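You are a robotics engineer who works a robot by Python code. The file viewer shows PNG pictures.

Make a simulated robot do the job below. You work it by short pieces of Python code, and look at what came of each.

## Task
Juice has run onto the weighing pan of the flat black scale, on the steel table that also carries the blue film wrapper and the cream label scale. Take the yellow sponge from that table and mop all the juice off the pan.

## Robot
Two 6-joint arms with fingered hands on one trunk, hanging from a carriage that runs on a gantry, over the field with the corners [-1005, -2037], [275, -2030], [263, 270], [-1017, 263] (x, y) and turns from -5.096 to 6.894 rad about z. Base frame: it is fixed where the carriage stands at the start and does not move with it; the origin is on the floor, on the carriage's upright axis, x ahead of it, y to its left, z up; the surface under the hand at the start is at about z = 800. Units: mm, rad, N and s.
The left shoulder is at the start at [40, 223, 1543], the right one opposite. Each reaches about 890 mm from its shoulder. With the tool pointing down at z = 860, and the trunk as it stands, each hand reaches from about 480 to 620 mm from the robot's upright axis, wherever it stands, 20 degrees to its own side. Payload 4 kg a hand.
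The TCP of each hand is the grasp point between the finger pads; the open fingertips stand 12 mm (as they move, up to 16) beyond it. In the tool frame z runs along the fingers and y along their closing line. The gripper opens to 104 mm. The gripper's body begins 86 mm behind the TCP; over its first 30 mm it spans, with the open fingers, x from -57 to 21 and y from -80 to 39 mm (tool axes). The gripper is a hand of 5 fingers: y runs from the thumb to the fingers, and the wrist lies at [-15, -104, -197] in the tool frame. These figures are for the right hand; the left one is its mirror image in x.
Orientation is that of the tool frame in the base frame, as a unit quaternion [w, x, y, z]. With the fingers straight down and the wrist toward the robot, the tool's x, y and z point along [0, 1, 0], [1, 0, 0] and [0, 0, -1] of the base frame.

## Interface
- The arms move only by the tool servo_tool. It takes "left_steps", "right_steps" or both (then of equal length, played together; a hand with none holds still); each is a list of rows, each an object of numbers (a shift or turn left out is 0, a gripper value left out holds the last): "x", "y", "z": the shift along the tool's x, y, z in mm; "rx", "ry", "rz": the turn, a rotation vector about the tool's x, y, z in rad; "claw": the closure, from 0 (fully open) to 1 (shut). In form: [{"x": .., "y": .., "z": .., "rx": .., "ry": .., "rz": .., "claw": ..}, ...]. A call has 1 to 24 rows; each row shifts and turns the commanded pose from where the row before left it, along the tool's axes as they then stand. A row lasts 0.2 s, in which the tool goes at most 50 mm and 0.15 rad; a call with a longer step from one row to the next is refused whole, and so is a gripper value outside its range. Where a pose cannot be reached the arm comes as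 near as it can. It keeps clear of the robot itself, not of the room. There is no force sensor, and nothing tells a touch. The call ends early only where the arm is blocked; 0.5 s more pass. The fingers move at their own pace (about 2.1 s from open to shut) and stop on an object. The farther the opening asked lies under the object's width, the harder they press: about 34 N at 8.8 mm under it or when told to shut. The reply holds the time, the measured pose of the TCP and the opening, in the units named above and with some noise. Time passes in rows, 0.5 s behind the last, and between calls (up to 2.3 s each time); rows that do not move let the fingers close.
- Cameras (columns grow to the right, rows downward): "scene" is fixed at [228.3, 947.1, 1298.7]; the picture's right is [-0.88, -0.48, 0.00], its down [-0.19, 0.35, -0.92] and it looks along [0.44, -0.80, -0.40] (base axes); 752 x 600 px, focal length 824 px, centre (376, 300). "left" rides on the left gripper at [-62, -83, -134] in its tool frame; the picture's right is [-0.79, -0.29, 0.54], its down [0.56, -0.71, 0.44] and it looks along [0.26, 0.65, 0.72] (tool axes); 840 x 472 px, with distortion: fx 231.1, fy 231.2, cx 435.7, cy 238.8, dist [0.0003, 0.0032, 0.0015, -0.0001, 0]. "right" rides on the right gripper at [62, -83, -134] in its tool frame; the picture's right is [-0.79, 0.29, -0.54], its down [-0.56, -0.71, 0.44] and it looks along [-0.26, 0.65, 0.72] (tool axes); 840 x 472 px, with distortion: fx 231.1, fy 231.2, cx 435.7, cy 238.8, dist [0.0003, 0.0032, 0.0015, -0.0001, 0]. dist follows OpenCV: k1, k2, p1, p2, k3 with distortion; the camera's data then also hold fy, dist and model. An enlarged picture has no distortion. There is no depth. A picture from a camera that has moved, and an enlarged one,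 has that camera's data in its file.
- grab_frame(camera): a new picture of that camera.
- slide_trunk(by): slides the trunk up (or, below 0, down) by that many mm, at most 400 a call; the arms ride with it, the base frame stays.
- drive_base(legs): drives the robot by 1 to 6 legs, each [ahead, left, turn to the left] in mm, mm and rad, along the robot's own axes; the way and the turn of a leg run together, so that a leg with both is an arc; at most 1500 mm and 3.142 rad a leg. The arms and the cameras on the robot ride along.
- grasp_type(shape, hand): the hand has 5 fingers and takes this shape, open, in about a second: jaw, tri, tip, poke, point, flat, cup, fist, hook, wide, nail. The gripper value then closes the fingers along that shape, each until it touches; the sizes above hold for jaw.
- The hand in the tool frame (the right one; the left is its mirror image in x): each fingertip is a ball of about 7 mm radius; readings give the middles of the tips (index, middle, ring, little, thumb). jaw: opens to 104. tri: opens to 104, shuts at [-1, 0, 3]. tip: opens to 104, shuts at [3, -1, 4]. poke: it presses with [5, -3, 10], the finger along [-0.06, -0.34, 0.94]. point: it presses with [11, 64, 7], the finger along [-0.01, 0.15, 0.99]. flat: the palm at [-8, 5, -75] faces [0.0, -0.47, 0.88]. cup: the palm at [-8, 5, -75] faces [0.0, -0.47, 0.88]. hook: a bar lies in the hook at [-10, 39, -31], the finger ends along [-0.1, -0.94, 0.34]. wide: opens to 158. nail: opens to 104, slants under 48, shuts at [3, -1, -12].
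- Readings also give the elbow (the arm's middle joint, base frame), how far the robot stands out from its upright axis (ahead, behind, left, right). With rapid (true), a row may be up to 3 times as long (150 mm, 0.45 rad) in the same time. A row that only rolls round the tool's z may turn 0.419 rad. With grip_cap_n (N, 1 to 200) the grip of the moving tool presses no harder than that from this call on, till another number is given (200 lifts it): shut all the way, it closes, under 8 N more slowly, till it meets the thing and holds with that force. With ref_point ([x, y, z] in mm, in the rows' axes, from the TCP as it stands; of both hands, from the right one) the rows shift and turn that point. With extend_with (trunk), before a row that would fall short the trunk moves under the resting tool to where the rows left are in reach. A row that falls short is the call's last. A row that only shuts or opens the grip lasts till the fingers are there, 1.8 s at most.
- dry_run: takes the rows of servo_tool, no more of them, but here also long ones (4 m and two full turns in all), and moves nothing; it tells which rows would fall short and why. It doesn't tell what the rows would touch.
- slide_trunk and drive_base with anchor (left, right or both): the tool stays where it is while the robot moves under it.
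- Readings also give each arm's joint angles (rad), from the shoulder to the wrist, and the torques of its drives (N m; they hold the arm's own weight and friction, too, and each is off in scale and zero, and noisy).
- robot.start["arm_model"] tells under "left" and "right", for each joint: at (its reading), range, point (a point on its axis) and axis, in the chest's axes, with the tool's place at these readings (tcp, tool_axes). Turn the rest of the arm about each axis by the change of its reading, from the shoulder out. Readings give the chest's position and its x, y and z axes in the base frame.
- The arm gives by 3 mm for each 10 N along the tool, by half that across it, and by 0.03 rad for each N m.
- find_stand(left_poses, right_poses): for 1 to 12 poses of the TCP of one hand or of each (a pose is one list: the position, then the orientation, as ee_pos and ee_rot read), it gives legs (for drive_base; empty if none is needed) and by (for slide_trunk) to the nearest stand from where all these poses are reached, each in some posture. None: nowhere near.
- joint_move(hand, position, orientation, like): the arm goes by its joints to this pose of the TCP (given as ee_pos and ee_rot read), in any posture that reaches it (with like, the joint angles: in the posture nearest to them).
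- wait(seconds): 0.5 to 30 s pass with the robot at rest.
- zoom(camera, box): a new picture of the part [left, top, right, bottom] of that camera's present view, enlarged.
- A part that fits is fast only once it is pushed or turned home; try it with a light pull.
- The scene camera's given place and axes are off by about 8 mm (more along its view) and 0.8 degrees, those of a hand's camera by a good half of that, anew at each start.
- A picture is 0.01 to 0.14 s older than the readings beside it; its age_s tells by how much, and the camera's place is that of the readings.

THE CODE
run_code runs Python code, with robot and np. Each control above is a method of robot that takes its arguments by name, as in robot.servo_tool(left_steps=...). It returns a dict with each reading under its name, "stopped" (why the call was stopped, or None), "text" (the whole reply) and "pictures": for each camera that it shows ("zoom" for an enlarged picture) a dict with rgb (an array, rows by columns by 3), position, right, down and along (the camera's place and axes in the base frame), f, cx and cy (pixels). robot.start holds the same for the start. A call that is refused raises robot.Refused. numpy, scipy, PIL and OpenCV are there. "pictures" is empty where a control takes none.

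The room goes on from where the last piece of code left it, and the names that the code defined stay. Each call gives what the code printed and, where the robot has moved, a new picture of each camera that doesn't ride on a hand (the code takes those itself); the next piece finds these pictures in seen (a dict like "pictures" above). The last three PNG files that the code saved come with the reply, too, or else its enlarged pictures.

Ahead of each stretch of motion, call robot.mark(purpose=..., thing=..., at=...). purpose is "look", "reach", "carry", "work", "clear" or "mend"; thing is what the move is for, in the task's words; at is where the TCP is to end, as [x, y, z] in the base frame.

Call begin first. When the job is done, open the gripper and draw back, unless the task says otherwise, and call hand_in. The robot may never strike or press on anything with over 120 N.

Request:
begin()

```text
The code runs in /workdir/runs/start0.
t: 0.0
left_ee_pos: [336.7, 498.3, 1018.6]
left_ee_rot: [0.001, 0.707, 0.707, 0.0]
left_gripper_width: 103.3
left_shape: jaw
left_fingertips: [[-11.1, 58.1, 3.3], [9.7, 59.6, 4.3], [31.0, 58.7, 0.6], [55.1, 54.9, -18.2], [-0.2, -58.2, 2.1]]
left_joint angles: [-0.606, 0.906, 0.0, 1.826, 0.524, -0.517, 0.414]
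left_joint torques: [3.48, 9.8, -0.31, 4.5, -0.86, 0.67, -0.08]
left_elbow: [-58.0, 493.2, 1348.8]
right_ee_pos: [615.0, 85.3, 981.8]
right_ee_rot: [-0.001, 0.707, 0.707, 0.0]
right_gripper_width: 103.6
right_shape: jaw
right_fingertips: [[10.4, 57.5, 3.0], [-10.3, 59.2, 4.3], [-31.2, 59.4, 0.2], [-54.8, 55.6, -18.3], [-0.2, -58.9, 1.8]]
right_joint angles: [0.855, -0.387, 0.0, 0.237, 2.414, 0.59, -2.419]
right_joint torques: [18.28, -6.71, 1.77, 6.68, 0.72, -0.82, 0.01]
right_elbow: [300.0, -89.9, 1355.3]
trunk travel left (down, up): [-716.0, 84.0]
robot x, y, heading: [1.3, 1.0, 0.004]
stands out: [691.0, 127.0, 568.0, 295.0]
chest position: [-1.0, -0.5, 1542.8]
chest axes: [[1.0, 0.0, 0.0], [0.0, 1.0, 0.0], [0.0, 0.0, 1.0]]
at 0 s; pictures: scene
```

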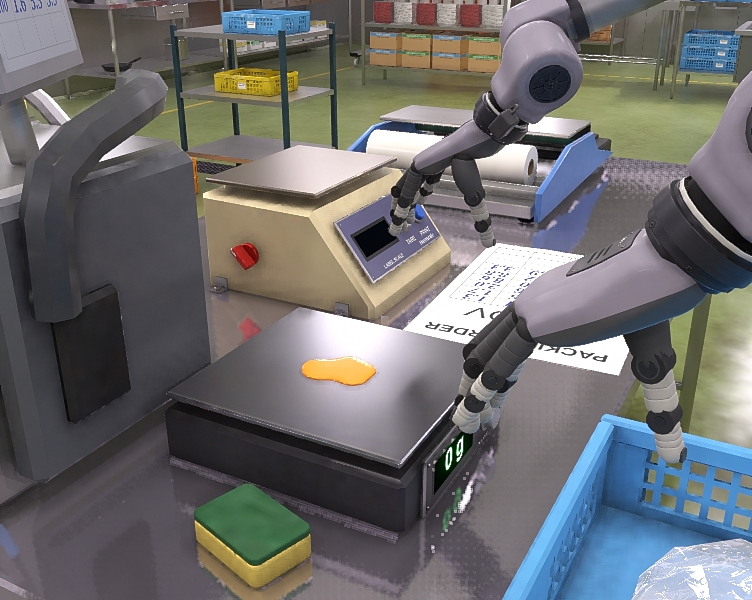

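```python
import numpy as np, cv2, json
from PIL import Image
print(robot.start.keys())
print({k:v for k,v in robot.start.items() if k not in('pictures','text')})
P0={}
for c in ['left','right','scene']:
    r=robot.grab_frame(camera=c)
    p=r['pictures'][c]; P0[c]=p
    print(c,{k:v for k,v in p.items() if k!='rgb'})
    Image.fromarray(p['rgb']).resize((p['rgb'].shape[1]*2,p['rgb'].shape[0]*2),Image.LANCZOS).save(f'{c}0.png')
```

```text
dict_keys(['stopped', 'text', 't', 'left_ee_pos', 'left_ee_rot', 'left_gripper_width', 'left_shape', 'left_fingertips', 'left_joint angles', 'left_joint torques', 'left_elbow', 'right_ee_pos', 'right_ee_rot', 'right_gripper_width', 'right_shape', 'right_fingertips', 'right_joint angles', 'right_joint torques', 'right_elbow', 'trunk travel left (down, up)', 'robot x, y, heading', 'stands out', 'chest position', 'chest axes', 'pictures', 'arm_model'])
{'stopped': None, 't': 0.0, 'left_ee_pos': [336.7, 498.3, 1018.6], 'left_ee_rot': [0.001, 0.707, 0.707, 0.0], 'left_gripper_width': 103.3, 'left_shape': 'jaw', 'left_fingertips': [[-11.1, 58.1, 3.3], [9.7, 59.6, 4.3], [31.0, 58.7, 0.6], [55.1, 54.9, -18.2], [-0.2, -58.2, 2.1]], 'left_joint angles': [-0.606, 0.906, 0.0, 1.826, 0.524, -0.517, 0.414], 'left_joint torques': [3.48, 9.8, -0.31, 4.5, -0.86, 0.67, -0.08], 'left_elbow': [-58.0, 493.2, 1348.8], 'right_ee_pos': [615.0, 85.3, 981.8], 'right_ee_rot': [-0.001, 0.707, 0.707, 0.0], 'right_gripper_width': 103.6, 'right_shape': 'jaw', 'right_fingertips': [[10.4, 57.5, 3.0], [-10.3, 59.2, 4.3], [-31.2, 59.4, 0.2], [-54.8, 55.6, -18.3], [-0.2, -58.9, 1.8]], 'right_joint angles': [0.855, -0.387, 0.0, 0.237, 2.414, 0.59, -2.419], 'right_joint torques': [18.28, -6.71, 1.77, 6.68, 0.72, -0.82, 0.01], 'right_elbow': [300.0, -89.9, 1355.3], 'trunk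 travel left (down, up)': [-716.0, 84.0], 'robot x, y, heading': [1.3, 1.0, 0.004], 'stands out': [691.0, 127.0, 568.0, 295.0], 'chest position': [-1.0, -0.5, 1542.8], 'chest axes': [[1.0, 0.0, 0.0], [0.0, 1.0, 0.0], [0.0, 0.0, 1.0]], 'arm_model': {'left': {'at': [-0.60563, 0.9053, 0.0, 1.82614, 0.52395, -0.51627, 0.41434], 'range': [[-1.15192, 2.96706], [-0.40143, 2.56563], [0.0, 0.0], [0.03491, 2.51327], [-2.86234, 2.86234], [-2.00713, 2.00713], [-3.00197, 3.00197]], 'point': [[40.0, 152.3, 0.0], [40.0, 223.0, 0.0], [3.7, 304.2, -52.4], [-56.1, 493.7, -191.9], [27.3, 497.1, -252.9], [233.1, 512.6, -326.5], [266.2, 512.6, -370.4]], 'axis': [[0.0, -1.0, 0.0], [0.8221, 0.0, -0.5693], [0.0, 0.0, 0.0], [-0.4478, -0.6175, -0.6467], [-0.8843, 0.1987, 0.4226], [-0.3215, -0.9154, -0.2423], [-0.6018, 0.0, 0.7986]], 'slides': [False, False, False, False, False, False, False], 'tcp': [337.6, 497.6, -523.7], 'tool_axes': [[-0.0001, 1.0, -0.0001], [1.0, 0.0001, 0.0], [0.0, -0.0001, -1.0]]}, 'right': {'at': [0.85608, -0.38746, 0.0, 0.23684, 2.41449, 0.5894, -2.4199], 'range': [[-1.15192, 2.96706], [-0.40143, 2.56563], [0.0, 0.0], [0.03491, 2.51327], [-2.86234, 2.86234], [-2.00713, 2.00713], [-3.00197, 3.00197]], 'point': [[40.0, -152.4, 0.0], [40.0, -223.0, 0.0], [112.2, -184.0, -62.6], [300.5, -93.0, -185.9], [368.6, -54.0, -253.3], [510.6, 70.1, -364.8], [543.7, 70.1, -408.7]], 'axis': [[0.0, -1.0, 0.0], [-0.6554, 0.0, -0.7553], [0.0, 0.0, 0.0], [0.2854, -0.9259, -0.2476], [0.8336, 0.3673, -0.4127], [-0.5276, 0.7506, -0.3977], [0.602, 0.0001, -0.7985]], 'slides': [False, False, False, False, False, False, False], 'tcp': [615.1, 85.1, -562.1], 'tool_axes': [[-0.0001, 1.0, 0.0], [1.0, 0.0001, 0.0002], [0.0002, 0.0, -1.0]]}}}
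left {'position': array([ 254. ,  435.4, 1155.1]), 'right': array([-0.2881, -0.7896, -0.5417]), 'down': array([-0.7063,  0.5573, -0.4367]), 'along': array([ 0.6466,  0.2568, -0.7183]), 'f': 231.1, 'cx': 435.7, 'cy': 238.8, 'fy': 231.2, 'dist': array([ 0.0003,  0.0032,  0.0015, -0.0001,  0.    ]), 'model': 'radial', 'age_s': 0.12}
right {'position': array([ 530.2,  147.5, 1114.1]), 'right': array([ 0.288 , -0.7883,  0.5436]), 'down': array([-0.7057, -0.5584, -0.4361]), 'along': array([ 0.6474, -0.2581, -0.7172]), 'f': 231.1, 'cx': 435.7, 'cy': 238.8, 'fy': 231.2, 'dist': array([ 0.0003,  0.0032,  0.0015, -0.0001,  0.    ]), 'model': 'radial', 'age_s': 0.114}
scene {'position': array([ 228.3,  947.1, 1298.7]), 'right': array([-0.8765, -0.4814,  0.    ]), 'down': array([-0.194 ,  0.3532, -0.9152]), 'along': array([ 0.4406, -0.8022, -0.403 ]), 'f': 824.2, 'cx': 376.0, 'cy': 300.0, 'age_s': 0.135}
at 0 s; pictures: left0.png, right0.png, scene0.png
```

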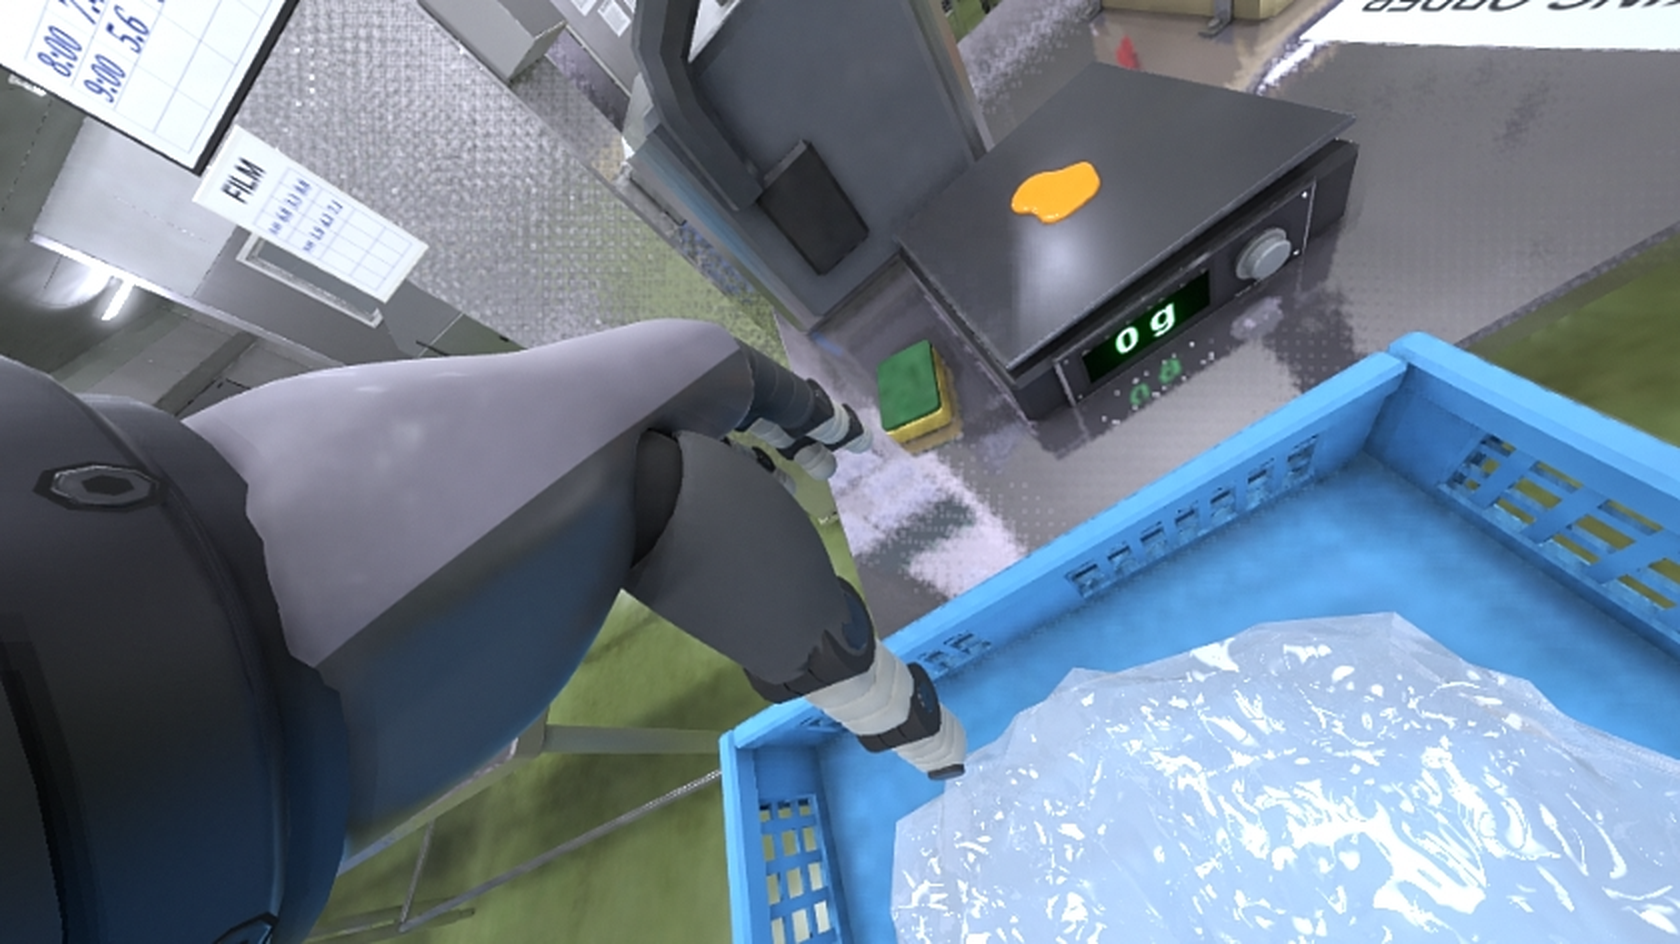

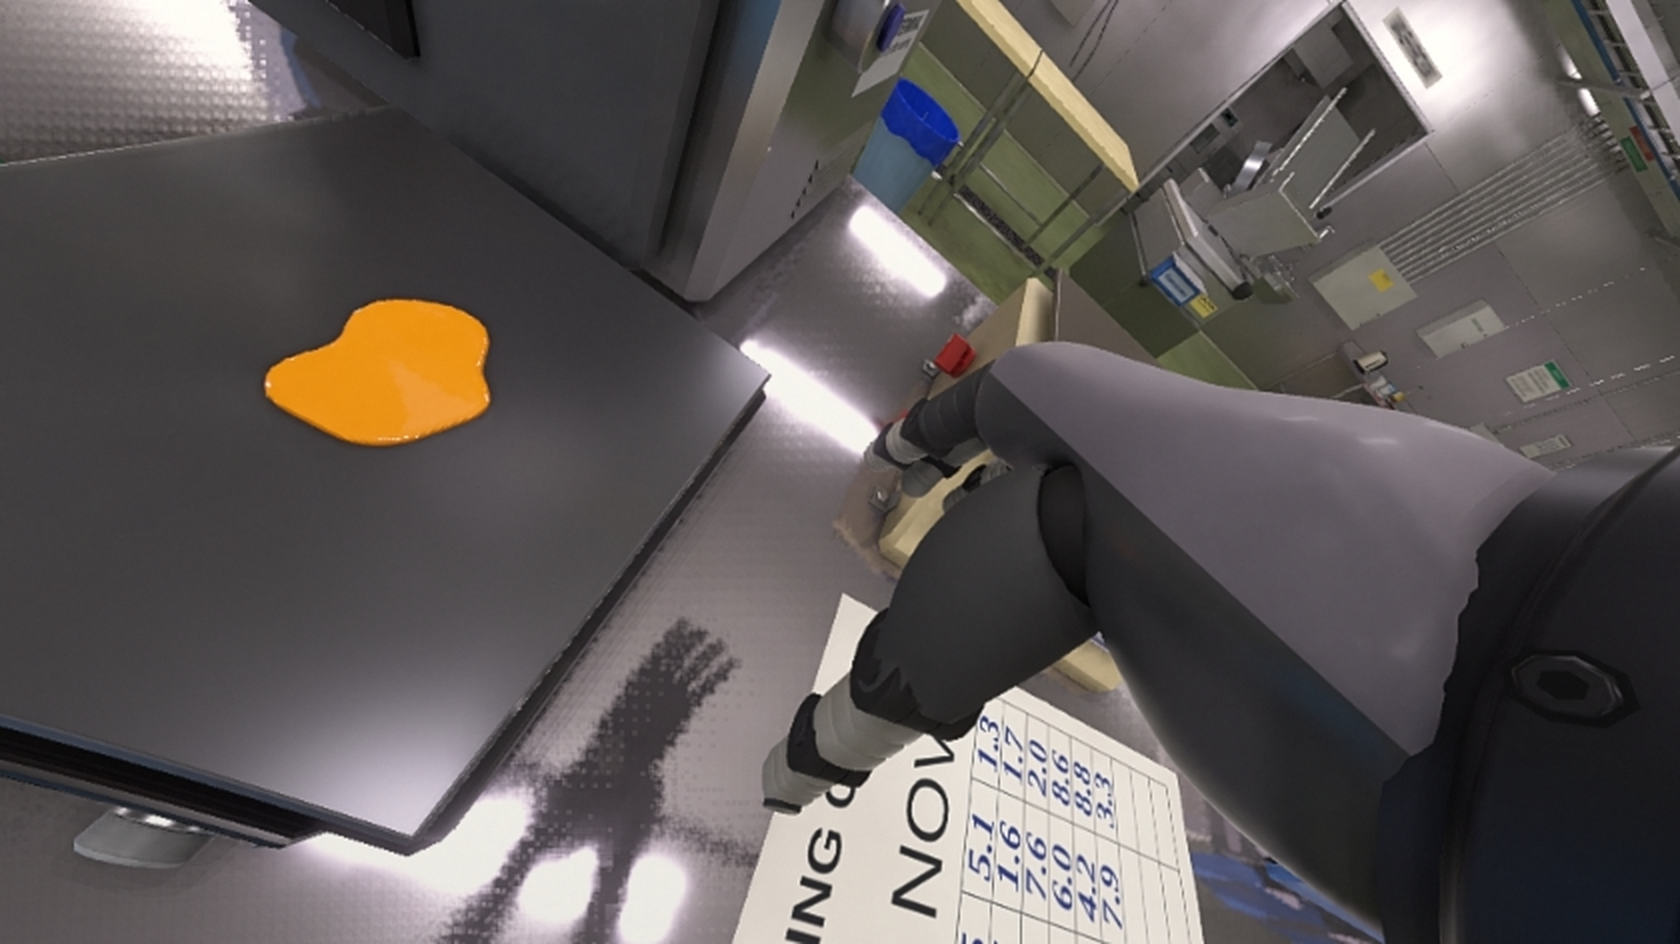

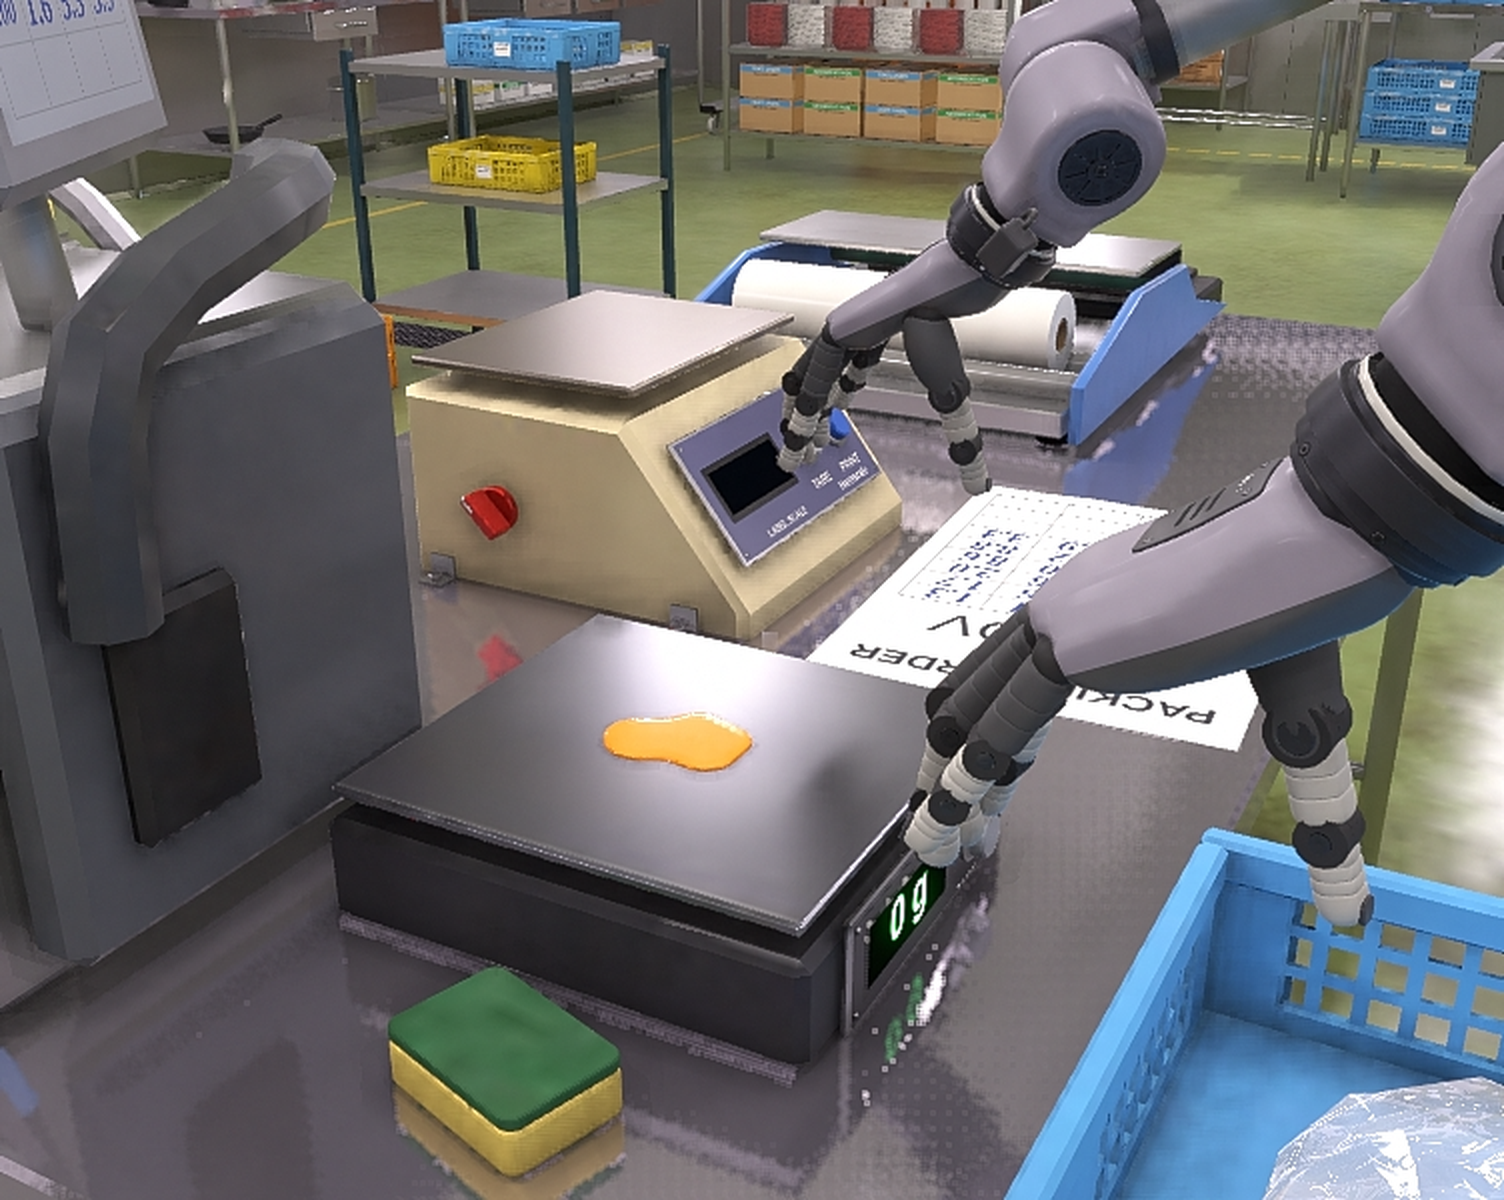

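```python
Z={}
def zoom(name,cam,box):
    r=robot.zoom(camera=cam,box=box); p=r['pictures']['zoom']; Z[name]=p
    Image.fromarray(p['rgb']).save(name+'.png'); print(name,p['rgb'].shape,{k:v for k,v in p.items() if k!='rgb'})
    return p
zoom('s_sp','scene',[170,460,340,600])
zoom('l_sp','left',[410,150,510,240])
zoom('s_pan','scene',[150,280,510,560])
```

```text
s_sp (600, 752, 3) {'position': array([ 228.3,  947.1, 1298.7]), 'right': array([-0.8765, -0.4814,  0.    ]), 'down': array([-0.194 ,  0.3532, -0.9152]), 'along': array([ 0.4406, -0.8022, -0.403 ]), 'f': 3532.5, 'cx': 894.6, 'cy': -685.7, 'age_s': 0.135}
l_sp (475, 840, 3) {'position': array([ 254. ,  435.4, 1155.1]), 'right': array([-0.2881, -0.7896, -0.5417]), 'down': array([-0.7063,  0.5573, -0.4367]), 'along': array([ 0.6466,  0.2568, -0.7183]), 'f': 1216.2, 'cx': 291.9, 'cy': 468.0, 'age_s': 0.12}
s_pan (600, 752, 3) {'position': array([ 228.3,  947.1, 1298.7]), 'right': array([-0.8765, -0.4814,  0.    ]), 'down': array([-0.194 ,  0.3532, -0.9152]), 'along': array([ 0.4406, -0.8022, -0.403 ]), 'f': 1721.8, 'cx': 472.1, 'cy': 49.3, 'age_s': 0.135}
at 0 s; pictures: s_sp.png, l_sp.png, s_pan.png
```

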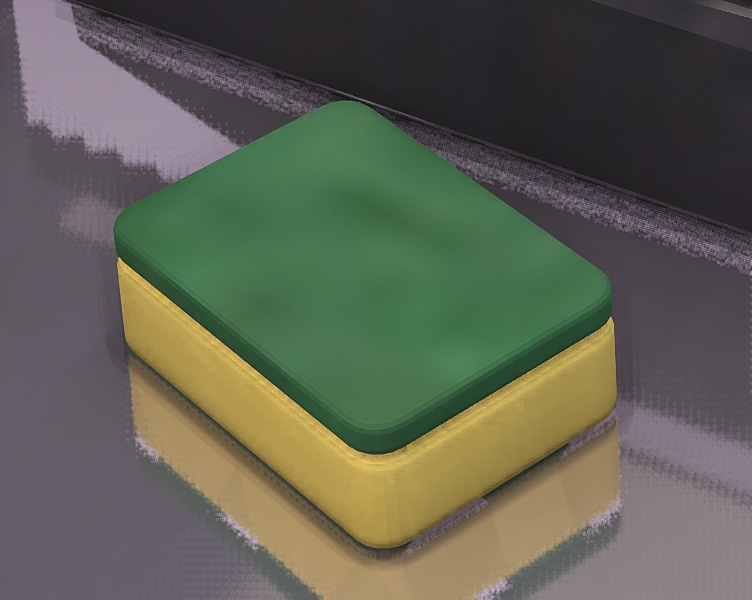

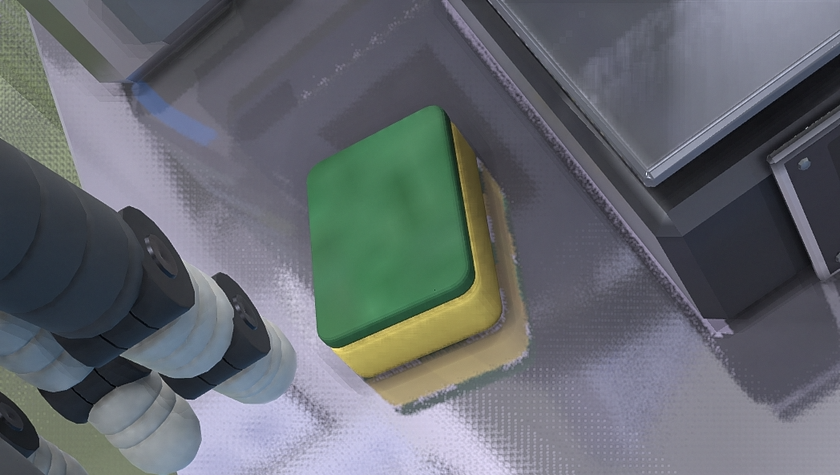

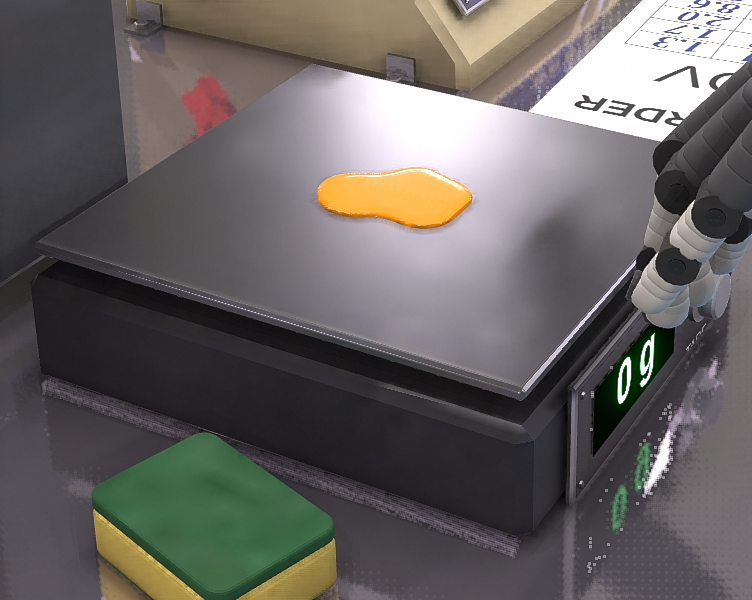

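```python
zoom('l_pan','left',[430,15,700,220])
zoom('r_pan','right',[0,30,420,450])
zoom('r_j','right',[110,130,270,240])
```

```text
l_pan (475, 840, 3) {'position': array([ 254. ,  435.4, 1155.1]), 'right': array([-0.2881, -0.7896, -0.5417]), 'down': array([-0.7063,  0.5573, -0.4367]), 'along': array([ 0.6466,  0.2568, -0.7183]), 'f': 534.5, 'cx': 122.4, 'cy': 517.9, 'age_s': 0.12}
r_pan (475, 840, 3) {'position': array([ 530.2,  147.5, 1114.1]), 'right': array([ 0.288 , -0.7883,  0.5436]), 'down': array([-0.7057, -0.5584, -0.4361]), 'along': array([ 0.6474, -0.2581, -0.7172]), 'f': 261.9, 'cx': 481.3, 'cy': 236.8, 'age_s': 0.114}
r_j (475, 840, 3) {'position': array([ 530.2,  147.5, 1114.1]), 'right': array([ 0.288 , -0.7883,  0.5436]), 'down': array([-0.7057, -0.5584, -0.4361]), 'along': array([ 0.6474, -0.2581, -0.7172]), 'f': 997.4, 'cx': 1470.7, 'cy': 469.8, 'age_s': 0.114}
at 0 s; pictures: l_pan.png, r_pan.png, r_j.png
```

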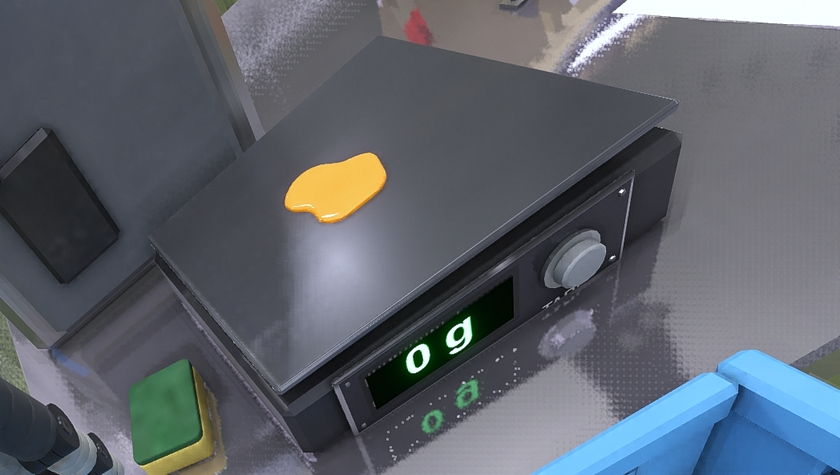

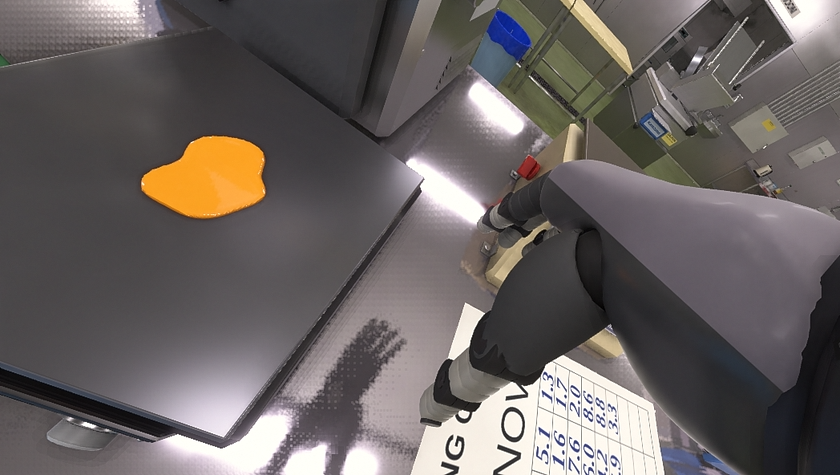

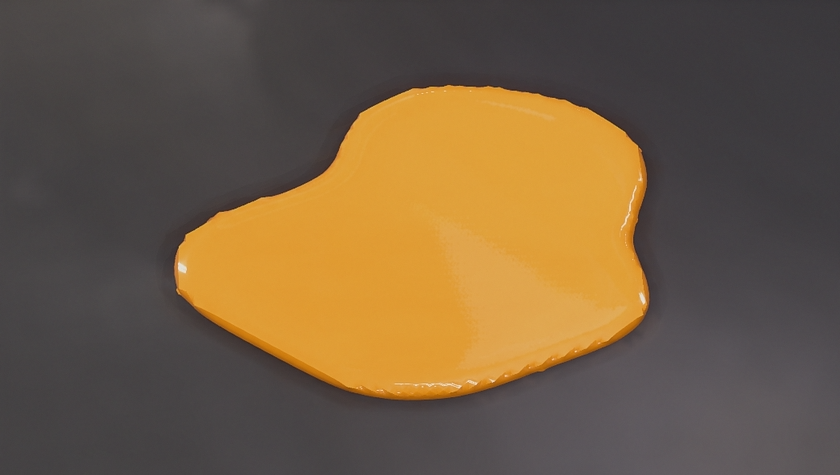

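```python
def ray(p,u,v):
    if 'dist' in p and p.get('dist') is not None:
        K=np.array([[p['f'],0,p['cx']],[0,p.get('fy',p['f']),p['cy']],[0,0,1]])
        x,y=cv2.undistortPoints(np.array([[[u,v]]],float),K,np.array(p['dist'],float))[0,0]
    else:
        x=(u-p['cx'])/p['f']; y=(v-p['cy'])/p['f']
    d=np.array(p['right'])*x+np.array(p['down'])*y+np.array(p['along'])
    return np.array(p['position'],float), d/np.linalg.norm(d)
def tri(*obs):
    A=np.zeros((3,3));b=np.zeros(3);rs=[]
    for p,u,v in obs:
        o,d=ray(p,u,v);M=np.eye(3)-np.outer(d,d);A+=M;b+=M@o;rs.append((o,d,M))
    X=np.linalg.solve(A,b)
    return X.round(1),[round(float(np.linalg.norm(M@(X-o))),1) for o,d,M in rs]
def onz(p,u,v,z):
    o,d=ray(p,u,v);return o+d*(z-o[2])/d[2]
def proj(p,X):
    X=np.atleast_2d(np.array(X,float))-p['position']
    c=np.stack([X@p['right'],X@p['down'],X@p['along']],1)
    if p.get('dist') is not None:
        K=np.array([[p['f'],0,p['cx']],[0,p.get('fy',p['f']),p['cy']],[0,0,1]])
        return cv2.projectPoints(c,np.zeros(3),np.zeros(3),K,np.array(p['dist'],float))[0][:,0]
    return np.stack([c[:,0]/c[:,2]*p['f']+p['cx'],c[:,1]/c[:,2]*p['f']+p['cy']],1)
s,l,r_=Z['s_pan'],Z['l_pan'],Z['r_pan']
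print('pan near-left(-x,+y)',tri((s,523,390),(l,279,387)))
print('pan far-left(+x,+y)',tri((s,35,243),(l,149,237),(r_,211,28)))
print('pan far-right(+x,-y)',tri((s,311,64),(l,380,36),(r_,423,178)))
print('pan near-right',tri((l,678,101),(r_,224,440)))
s,l=Z['s_sp'],Z['l_sp']
print('sponge',tri((s,346,92),(l,444,99)),tri((s,100,222),(l,303,169)),tri((s,372,441),(l,319,344)),tri((s,624,287),(l,473,282)))
for z in (820,830,840):
    print(z,[onz(s,*uv,z).round(1) for uv in [(346,92),(100,222),(372,441),(624,287)]])
    print(z,[onz(l,*uv,z).round(1) for uv in [(444,99),(303,169),(319,344),(473,282)]])
```

```text
pan near-left(-x,+y) (array([510.2, 397.4, 875.4]), [8.0, 8.0])
pan far-left(+x,+y) (array([768.5, 402.7, 878.9]), [8.2, 12.2, 5.6])
pan far-right(+x,-y) (array([768.6, 159.4, 880.5]), [9.6, 12.4, 3.5])
pan near-right (array([504.2, 158.4, 893.6]), [0.8, 0.8])
sponge (array([655.4, 431.7, 827. ]), [8.1, 8.1]) (array([671.8, 495.6, 829.7]), [8.7, 8.7]) (array([582. , 522.3, 828.4]), [8.0, 8.0]) (array([563.2, 460.5, 827.4]), [6.8, 6.8])
820 [array([651.2, 432.6, 820. ]), array([669.3, 494.7, 820. ]), array([578.5, 521.2, 820. ]), array([560.3, 458.9, 820. ])]
820 [array([676.9, 429.7, 820. ]), array([698.9, 496.7, 820. ]), array([602. , 524.5, 820. ]), array([579.7, 460.1, 820. ])]
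830 [array([642.4, 443.4, 830. ]), array([660.1, 504.1, 830. ]), array([571.2, 530.1, 830. ]), array([553.4, 469.1, 830. ])]
830 [array([664.3, 429.9, 830. ]), array([685.6, 494.8, 830. ]), array([591.6, 521.9, 830. ]), array([570. , 459.4, 830. ])]
840 [array([633.5, 454.1, 840. ]), array([650.9, 513.6, 840. ]), array([563.9, 538.9, 840. ]), array([546.5, 479.3, 840. ])]
840 [array([651.7, 430.1, 840. ]), array([672.3, 493. , 840. ]), array([581.2, 519.2, 840. ]), array([560.3, 458.6, 840. ])]
at 0 s; pictures: none, as the robot has not moved
```

```python
from scipy.spatial.transform import Rotation as Rot
def Rq(q): return Rot.from_quat([q[1],q[2],q[3],q[0]]).as_matrix()
def Qr(R):
    q=Rot.from_matrix(R).as_quat(); return [q[3],q[0],q[1],q[2]]
S=robot.start
def tips(st,h): return np.array(st[h+'_ee_pos'])+np.array(st[h+'_fingertips'])@Rq(st[h+'_ee_rot']).T
TL,TR=tips(S,'left'),tips(S,'right')
def over(p,pts,name,rad=7,sc=1):
    im=np.ascontiguousarray(p['rgb']).copy()
    if sc!=1: im=cv2.resize(im,None,fx=sc,fy=sc,interpolation=cv2.INTER_CUBIC)
    for X in pts:
        uv=proj(p,X)[0]*sc; d=(np.array(X)-p['position'])@p['along']
        if d<=0 or abs(uv).max()>5000: continue
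        cv2.circle(im,(int(round(uv[0])),int(round(uv[1]))),max(2,int(rad*p['f']/d*sc)),(255,0,0),1)
        cv2.circle(im,(int(round(uv[0])),int(round(uv[1]))),1,(255,0,0),-1)
    Image.fromarray(im).save(name)
p=zoom('s_lh','scene',[430,300,720,500]); over(p,TL,'s_lh.png')
p=zoom('s_rh','scene',[370,150,520,270]); over(p,TR,'s_rh.png')
p=zoom('l_own','left',[330,170,560,410]); over(p,TL,'l_own.png')
print(proj(Z['s_lh'],TL),proj(Z['s_rh'],TR),proj(Z['l_own'],TL))
```

```text
s_lh (600, 752, 3) {'position': array([ 228.3,  947.1, 1298.7]), 'right': array([-0.8765, -0.4814,  0.    ]), 'down': array([-0.194 ,  0.3532, -0.9152]), 'along': array([ 0.4406, -0.8022, -0.403 ]), 'f': 2137.3, 'cx': -140.0, 'cy': 40.7, 'age_s': 0.135}
s_rh (600, 752, 3) {'position': array([ 228.3,  947.1, 1298.7]), 'right': array([-0.8765, -0.4814,  0.    ]), 'down': array([-0.194 ,  0.3532, -0.9152]), 'along': array([ 0.4406, -0.8022, -0.403 ]), 'f': 4121.2, 'cx': 31.0, 'cy': 750.0, 'age_s': 0.135}
l_own (475, 840, 3) {'position': array([ 254. ,  435.4, 1155.1]), 'right': array([-0.2881, -0.7896, -0.5417]), 'down': array([-0.7063,  0.5573, -0.4367]), 'along': array([ 0.6466,  0.2568, -0.7183]), 'f': 458.3, 'cx': 401.4, 'cy': 136.6, 'age_s': 0.12}
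[[149.81677541 288.5791524 ]
 [113.4145113  327.32637516]
 [ 83.87148437 355.53028953]
 [ 61.06064042 339.53042628]
 [601.69067242 428.5366817 ]] [[114.94290875 365.32904289]
 [147.53874958 346.23468727]
 [184.97179813 307.99250477]
 [241.1194898  215.95762432]
 [576.53791018 423.2698455 ]] [[388.44355144 115.15794452]
 [353.59794132 139.63537929]
 [314.375068   162.97029357]
 [247.14088217 182.08181564]
 [466.05273206 409.00649651]]
at 0 s; pictures: s_lh.png, s_rh.png, l_own.png
```

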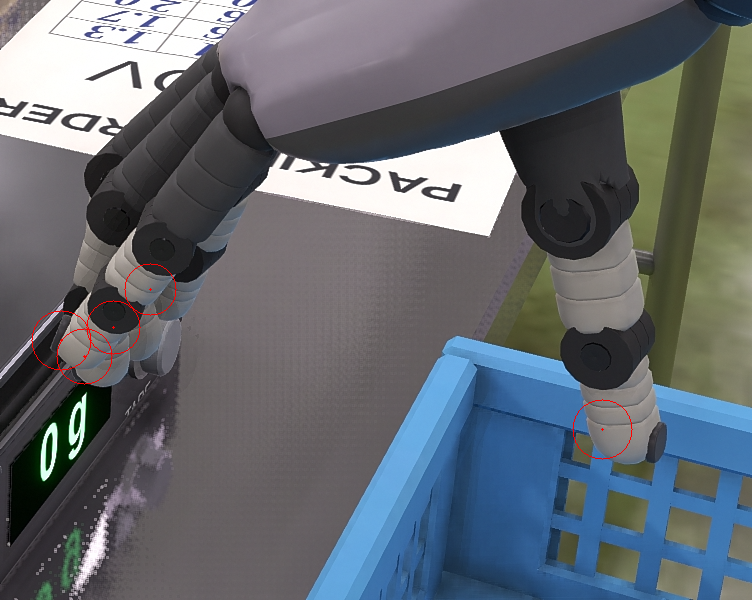

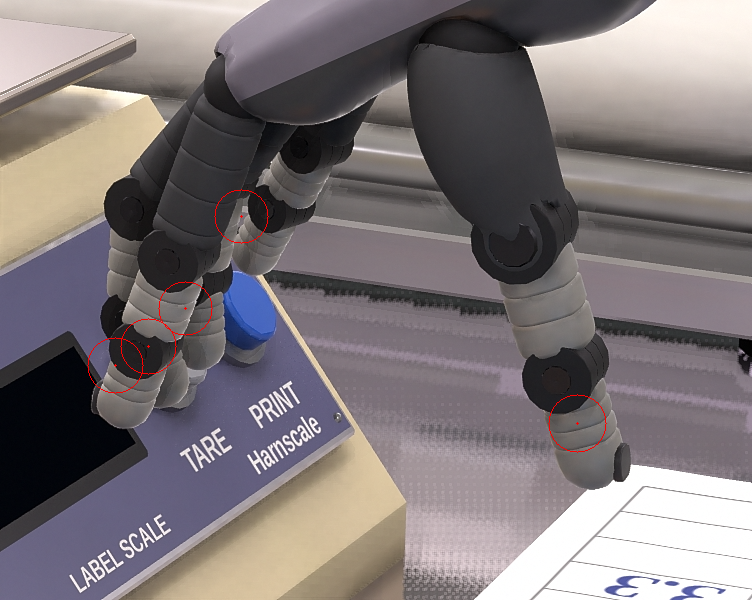

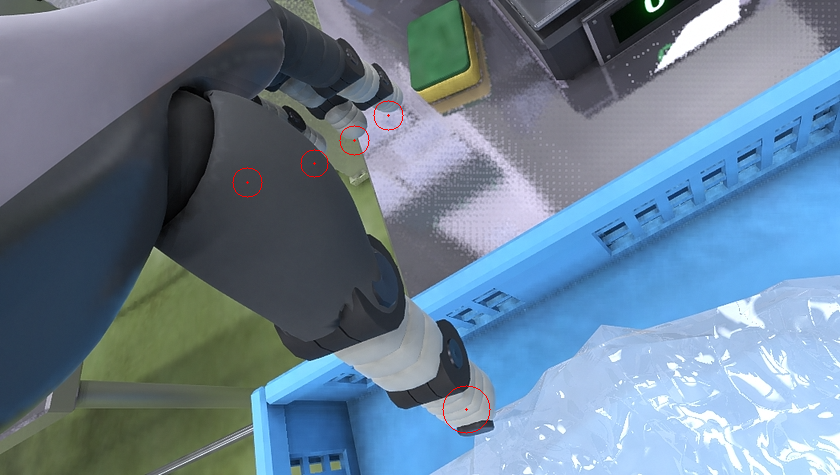

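```python
p=zoom('l_own2','left',[385,185,455,255]); over(p,TL,'l_own2.png');print(proj(p,TL))
p=zoom('l_own3','left',[435,335,505,405]); over(p,TL,'l_own3.png');print(proj(p,TL))
p=zoom('r_own','right',[350,195,520,420]); over(p,TR,'r_own.png');print(proj(p,TR))
```

```text
l_own2 (475, 840, 3) {'position': array([ 254. ,  435.4, 1155.1]), 'right': array([-0.2881, -0.7896, -0.5417]), 'down': array([-0.7063,  0.5573, -0.4367]), 'along': array([ 0.6466,  0.2568, -0.7183]), 'f': 1565.4, 'cx': 526.4, 'cy': 364.6, 'age_s': 0.12}
[[ 4.82145091e+02  2.91361087e+02]
 [ 3.63124105e+02  3.74967844e+02]
 [ 2.29151847e+02  4.54672131e+02]
 [-4.97715597e-01  5.19950718e+02]
 [ 7.47232177e+02  1.29504977e+03]]
l_own3 (475, 840, 3) {'position': array([ 254. ,  435.4, 1155.1]), 'right': array([-0.2881, -0.7896, -0.5417]), 'down': array([-0.7063,  0.5573, -0.4367]), 'along': array([ 0.6466,  0.2568, -0.7183]), 'f': 1578.1, 'cx': 186.3, 'cy': -655.1, 'age_s': 0.12}
[[ 141.68605394 -728.9330957 ]
 [  21.69945711 -644.64804264]
 [-113.35971022 -564.29711917]
 [-344.8724064  -498.48893026]
 [ 408.92377582  282.89845548]]
r_own (475, 840, 3) {'position': array([ 530.2,  147.5, 1114.1]), 'right': array([ 0.288 , -0.7883,  0.5436]), 'down': array([-0.7057, -0.5584, -0.4361]), 'along': array([ 0.6474, -0.2581, -0.7172]), 'f': 489.3, 'cx': 421.3, 'cy': 92.8, 'age_s': 0.114}
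[[441.1700721   62.69941397]
 [477.94496475  89.25381304]
 [520.41055813 111.74714008]
 [591.57309127 131.44535009]
 [359.82756403 377.34798064]]
at 0 s; pictures: l_own2.png, l_own3.png, r_own.png
```

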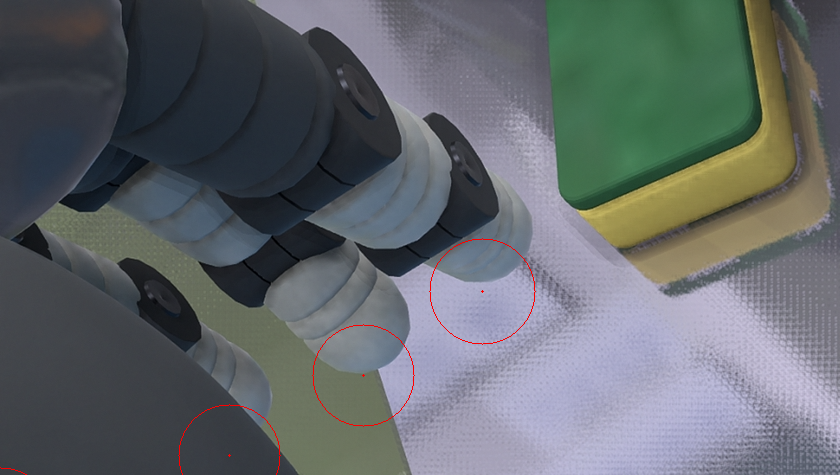

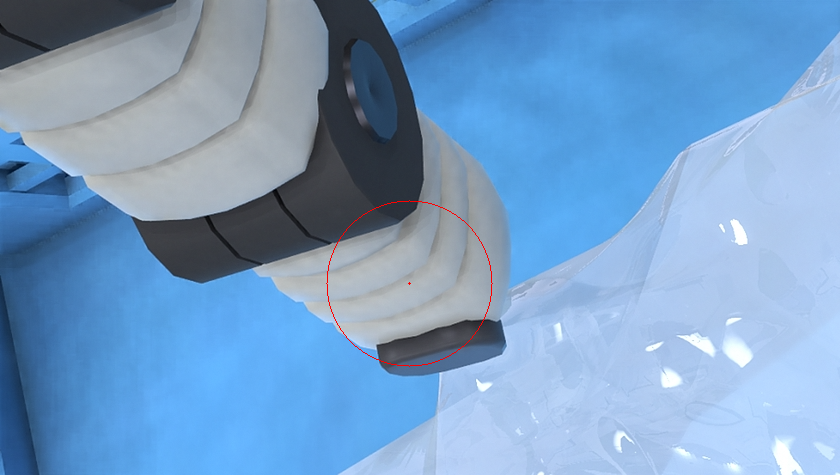

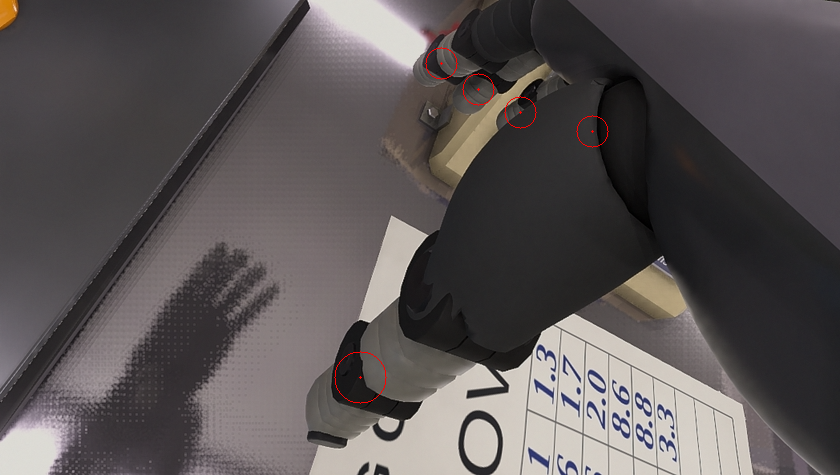

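```python
C={}
def crops(name,items,half=16):
    tiles=[]
    for key,cam,u,v in items:
        W,H=(752,600) if cam=='scene' else (840,472)
        hw=half*2 if cam=='scene' else half*2
        box=[max(0,u-hw),max(0,v-hw),min(W,u+hw),min(H,v+hw)]
        p=robot.zoom(camera=cam,box=[int(b) for b in box])['pictures']['zoom']
        o,d=ray(P0[cam],u,v); c=proj(p,o+d*500)[0]
        x0=int(np.clip(c[0]-150,0,p['rgb'].shape[1]-300)); y0=int(np.clip(c[1]-150,0,p['rgb'].shape[0]-300))
        q=dict(p); q['rgb']=p['rgb'][y0:y0+300,x0:x0+300]; 
        i=len(tiles); q['cx']=p['cx']-x0+300*(i%4); q['cy']=p['cy']-y0+300*(i//4)
        C[(key,cam)]=q
        t=np.ascontiguousarray(q['rgb']).copy()
        t=(255*(t/255.)**0.7).astype(np.uint8)
        cv2.putText(t,f'{key} {cam}',(4,16),0,0.55,(255,0,0),1); tiles.append(t)
    while len(tiles)%4: tiles.append(np.zeros_like(tiles[0]))
    Image.fromarray(np.vstack([np.hstack(tiles[i:i+4]) for i in range(0,len(tiles),4)])).save(name)
crops('c1.png',[('A','scene',400,463),('A','left',504,183),('B','scene',167,394),('B','left',447,118),('B','right',196,53),
 ('Cc','scene',299,307),('Cc','left',548,31),('Cc','right',385,187),('D','left',677,58),('D','right',207,417),('K','scene',606,416),('K','left',706,167)])
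```

```text
at 0 s; pictures: c1.png
```

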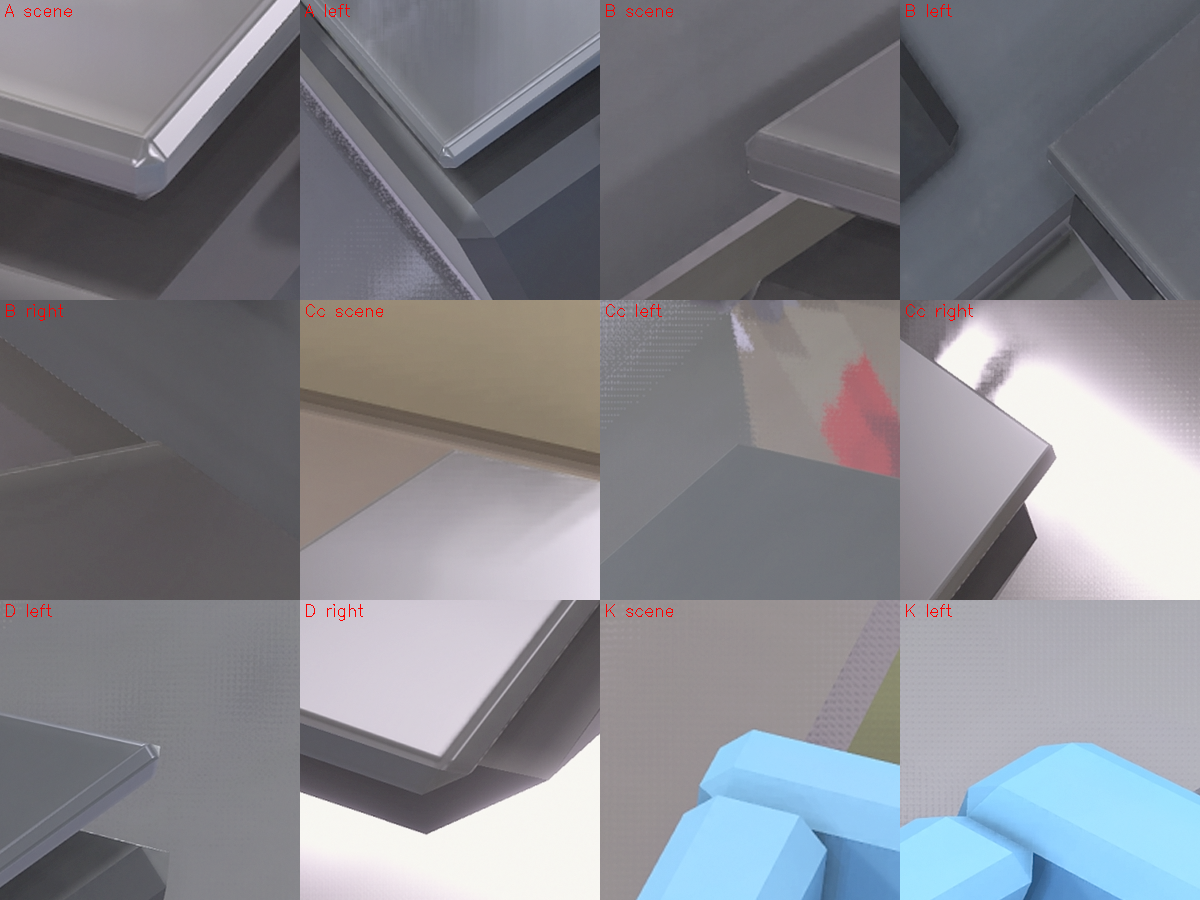

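```python
from scipy.optimize import least_squares
def jmask(p):
    hsv=cv2.cvtColor(np.ascontiguousarray(p['rgb']),cv2.COLOR_RGB2HSV)
    m=((hsv[...,0]>8)&(hsv[...,0]<24)&(hsv[...,1]>110)&(hsv[...,2]>170)).astype(np.uint8)
    return m
def jcont(p):
    cs,_=cv2.findContours(jmask(p),cv2.RETR_EXTERNAL,cv2.CHAIN_APPROX_NONE)
    return max(cs,key=cv2.contourArea)[:,0].astype(float)+0.5
JC={'scene':(Z['s_pan'],jcont(Z['s_pan'])),'left':(Z['l_pan'],jcont(Z['l_pan'])),'right':(Z['r_j'],jcont(Z['r_j']))}
def corr(p,d):
    q=dict(p);R=Rot.from_rotvec(d[3:]).as_matrix()
    q['position']=np.array(p['position'])+d[:3]
    for k in('right','down','along'): q[k]=R@np.array(p[k])
    return q
def onz_many(p,uv,z):
    if p.get('dist') is not None: return np.array([onz(p,u,v,z) for u,v in uv])
    x=(uv[:,0]-p['cx'])/p['f'];y=(uv[:,1]-p['cy'])/p['f']
    d=np.outer(x,p['right'])+np.outer(y,p['down'])+p['along']
    return p['position']+d*((z-p['position'][2])/d[:,2])[:,None]
def cent(P):
    x,y=P[:,0],P[:,1];x1,y1=np.roll(x,-1),np.roll(y,-1);c=x*y1-x1*y;A=c.sum()/2
    return np.array([((x+x1)*c).sum(),((y+y1)*c).sum()])/6/A,abs(A)
pan_obs=[('A','scene',147,139),('A','left',446,150),('B','scene',761,130),('B','left',1053,146),('B','right',157,445),('Cc','scene',456,452),('Cc','left',740,446),('Cc','right',1048,445),('D','left',147,744),('D','right',441,757)]
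sp_obs={'scene':(Z['s_sp'],[(346,90),(100,221),(372,441),(626,287)]),'left':(Z['l_sp'],[(442,100),(303,169),(318,344),(471,281)])}
tip_obs=[('scene',Z['s_lh'],TL[4],(621,434),1.5),('scene',Z['s_lh'],TL[3],(84,344),2),('scene',Z['s_lh'],TL[2],(104,360),2),
('scene',Z['s_rh'],TR[4],(588,461),1.5),('scene',Z['s_rh'],TR[0],(126,403),1.5),('scene',Z['s_rh'],TR[1],(161,383),1.5),('scene',Z['s_rh'],TR[2],(198,347),1.5),('scene',Z['s_rh'],TR[3],(255,252),1.5),
('left',Z['l_own2'],TL[0],(480,229),1.5),('left',Z['l_own2'],TL[1],(357,319),1.5),('left',Z['l_own2'],TL[2],(222,398),1.5),('left',Z['l_own3'],TL[4],(425,275),2),
('right',Z['r_own'],TR[0],(428,71),1.5),('right',Z['r_own'],TR[1],(468,99),1.5),('right',Z['r_own'],TR[2],(511,122),1.5),('right',Z['r_own'],TR[4],(332,412),2)]
def rect(c,a,b,th,z,sg):
    u=np.array([np.cos(th),np.sin(th),0]);v=np.array([-np.sin(th),np.cos(th),0])
    return [np.array([c[0],c[1],z])+s1*a/2*u+s2*b/2*v for s1,s2 in sg]
def rres(p,X,uv):
    d=(X-p['position'])@p['along']; return (proj(p,X)[0]-uv)*d/p['f']
def unpack(x):
    D={'scene':x[0:6],'left':x[6:12],'right':x[12:18]}
    pan=dict(zip(['A','B','Cc','D'],rect(x[18:20],x[20],x[21],x[22],x[23],[(-1,1),(1,1),(1,-1),(-1,-1)])))
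    sp=rect(x[24:26],x[26],x[27],x[28],x[29],[(1,-1),(1,1),(-1,1),(-1,-1)])
    return D,pan,sp
def res(x):
    D,pan,sp=unpack(x);r=[]
    for c,(a,b) in {'scene':(7,.011),'left':(4,.007),'right':(4,.007)}.items(): r+=list(D[c][:3]/a)+list(D[c][3:]/b)
    for k,c,u,v in pan_obs: r+=list(rres(corr(C[(k,c)],D[c]),pan[k],(u,v))/0.5)
    for c,(p,uvs) in sp_obs.items():
        for X,uv in zip(sp,uvs): r+=list(rres(corr(p,D[c]),X,uv)/1.2)
    for c,p,X,uv,s in tip_obs: r+=list(rres(corr(p,D[c]),X,uv)/s)
    for c,(p,uv) in JC.items(): r+=list((cent(onz_many(corr(p,D[c]),uv,x[23]+1))[0]-x[30:32])/1.0)
    return np.array(r)
x0=np.r_[np.zeros(18),640,280,260,240,0,880,618,478,92,65,-.28,830,640,270]
sol=least_squares(res,x0,x_scale=np.r_[[5]*3,[.01]*3,[5]*3,[.01]*3,[5]*3,[.01]*3,5,5,5,5,.01,5,5,5,5,5,.01,5,5,5])
np.set_printoptions(suppress=True,precision=3,linewidth=150)
X=sol.x;sd=np.sqrt(np.diag(np.linalg.inv(sol.jac.T@sol.jac)))
print(X[:18].reshape(3,6));print('pan',X[18:24],sd[18:24]);print('sp',X[24:30],sd[24:30]);print('juice',X[30:]);print(sol.fun.round(1))
DC,pan,sp=unpack(X)
for c,(p,uv) in JC.items():
    J=onz_many(corr(p,DC[c]),uv,X[23]+1);print(c,J.min(0),J.max(0),cent(J))
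```

```text
[[ 3.893  6.739 -1.617 -0.009 -0.007 -0.004]
 [-1.171  2.536 -6.059  0.01   0.003  0.007]
 [ 6.75  -3.963  2.386  0.008  0.002  0.002]]
pan [642.438 281.805 265.777 245.089   0.004 878.397] [1.036 0.754 0.944 0.759 0.002 1.01 ]
sp [615.142 484.054  94.451  64.381  -0.293 832.103] [1.52  0.898 1.201 0.937 0.009 1.471]
juice [643.034 283.078]
[ 0.6  1.  -0.2 -0.8 -0.6 -0.3 -0.3  0.6 -1.5  1.4  0.5  1.1  1.7 -1.   0.6  1.1  0.2  0.3 -0.5  0.3  0.1 -1.5  0.2  0.2 -0.8  0.3  0.5 -0.5 -0.3
  0.9 -0.1 -0.1 -0.8  0.4  0.8  0.8  0.4  0.5  0.3  0.2 -0.3 -0.2 -0.1 -0.3 -0.  -0.1 -0.3 -0.3  0.7  0.3 -0.1  0.8 -0.2 -0.5  0.2  0.2 -0.   0.5
  0.2  0.6  0.4 -0.6  0.6 -0.3  0.1 -0.1  0.  -0.4 -0.2  0.1  0.1  0.7  0.3  0.4  0.2  0.7 -0.6 -1.7  0.3  0.2 -0.2 -0.1 -0.  -0.2  0.7 -1.4 -0.1
  1.1  0.  -0.5  0.1 -0.5]
scene [605.272 253.357 879.397] [684.933 311.998 879.397] (array([642.906, 284.162]), np.float64(3353.5660321163305))
left [604.887 249.035 879.397] [685.476 312.899 879.397] (array([643.056, 282.54 ]), np.float64(3726.7051930478046))
right [605.447 249.    879.397] [684.632 312.953 879.397] (array([643.141, 282.533]), np.float64(3720.5992360762466))
at 0 s; pictures: none, as the robot has not moved
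```

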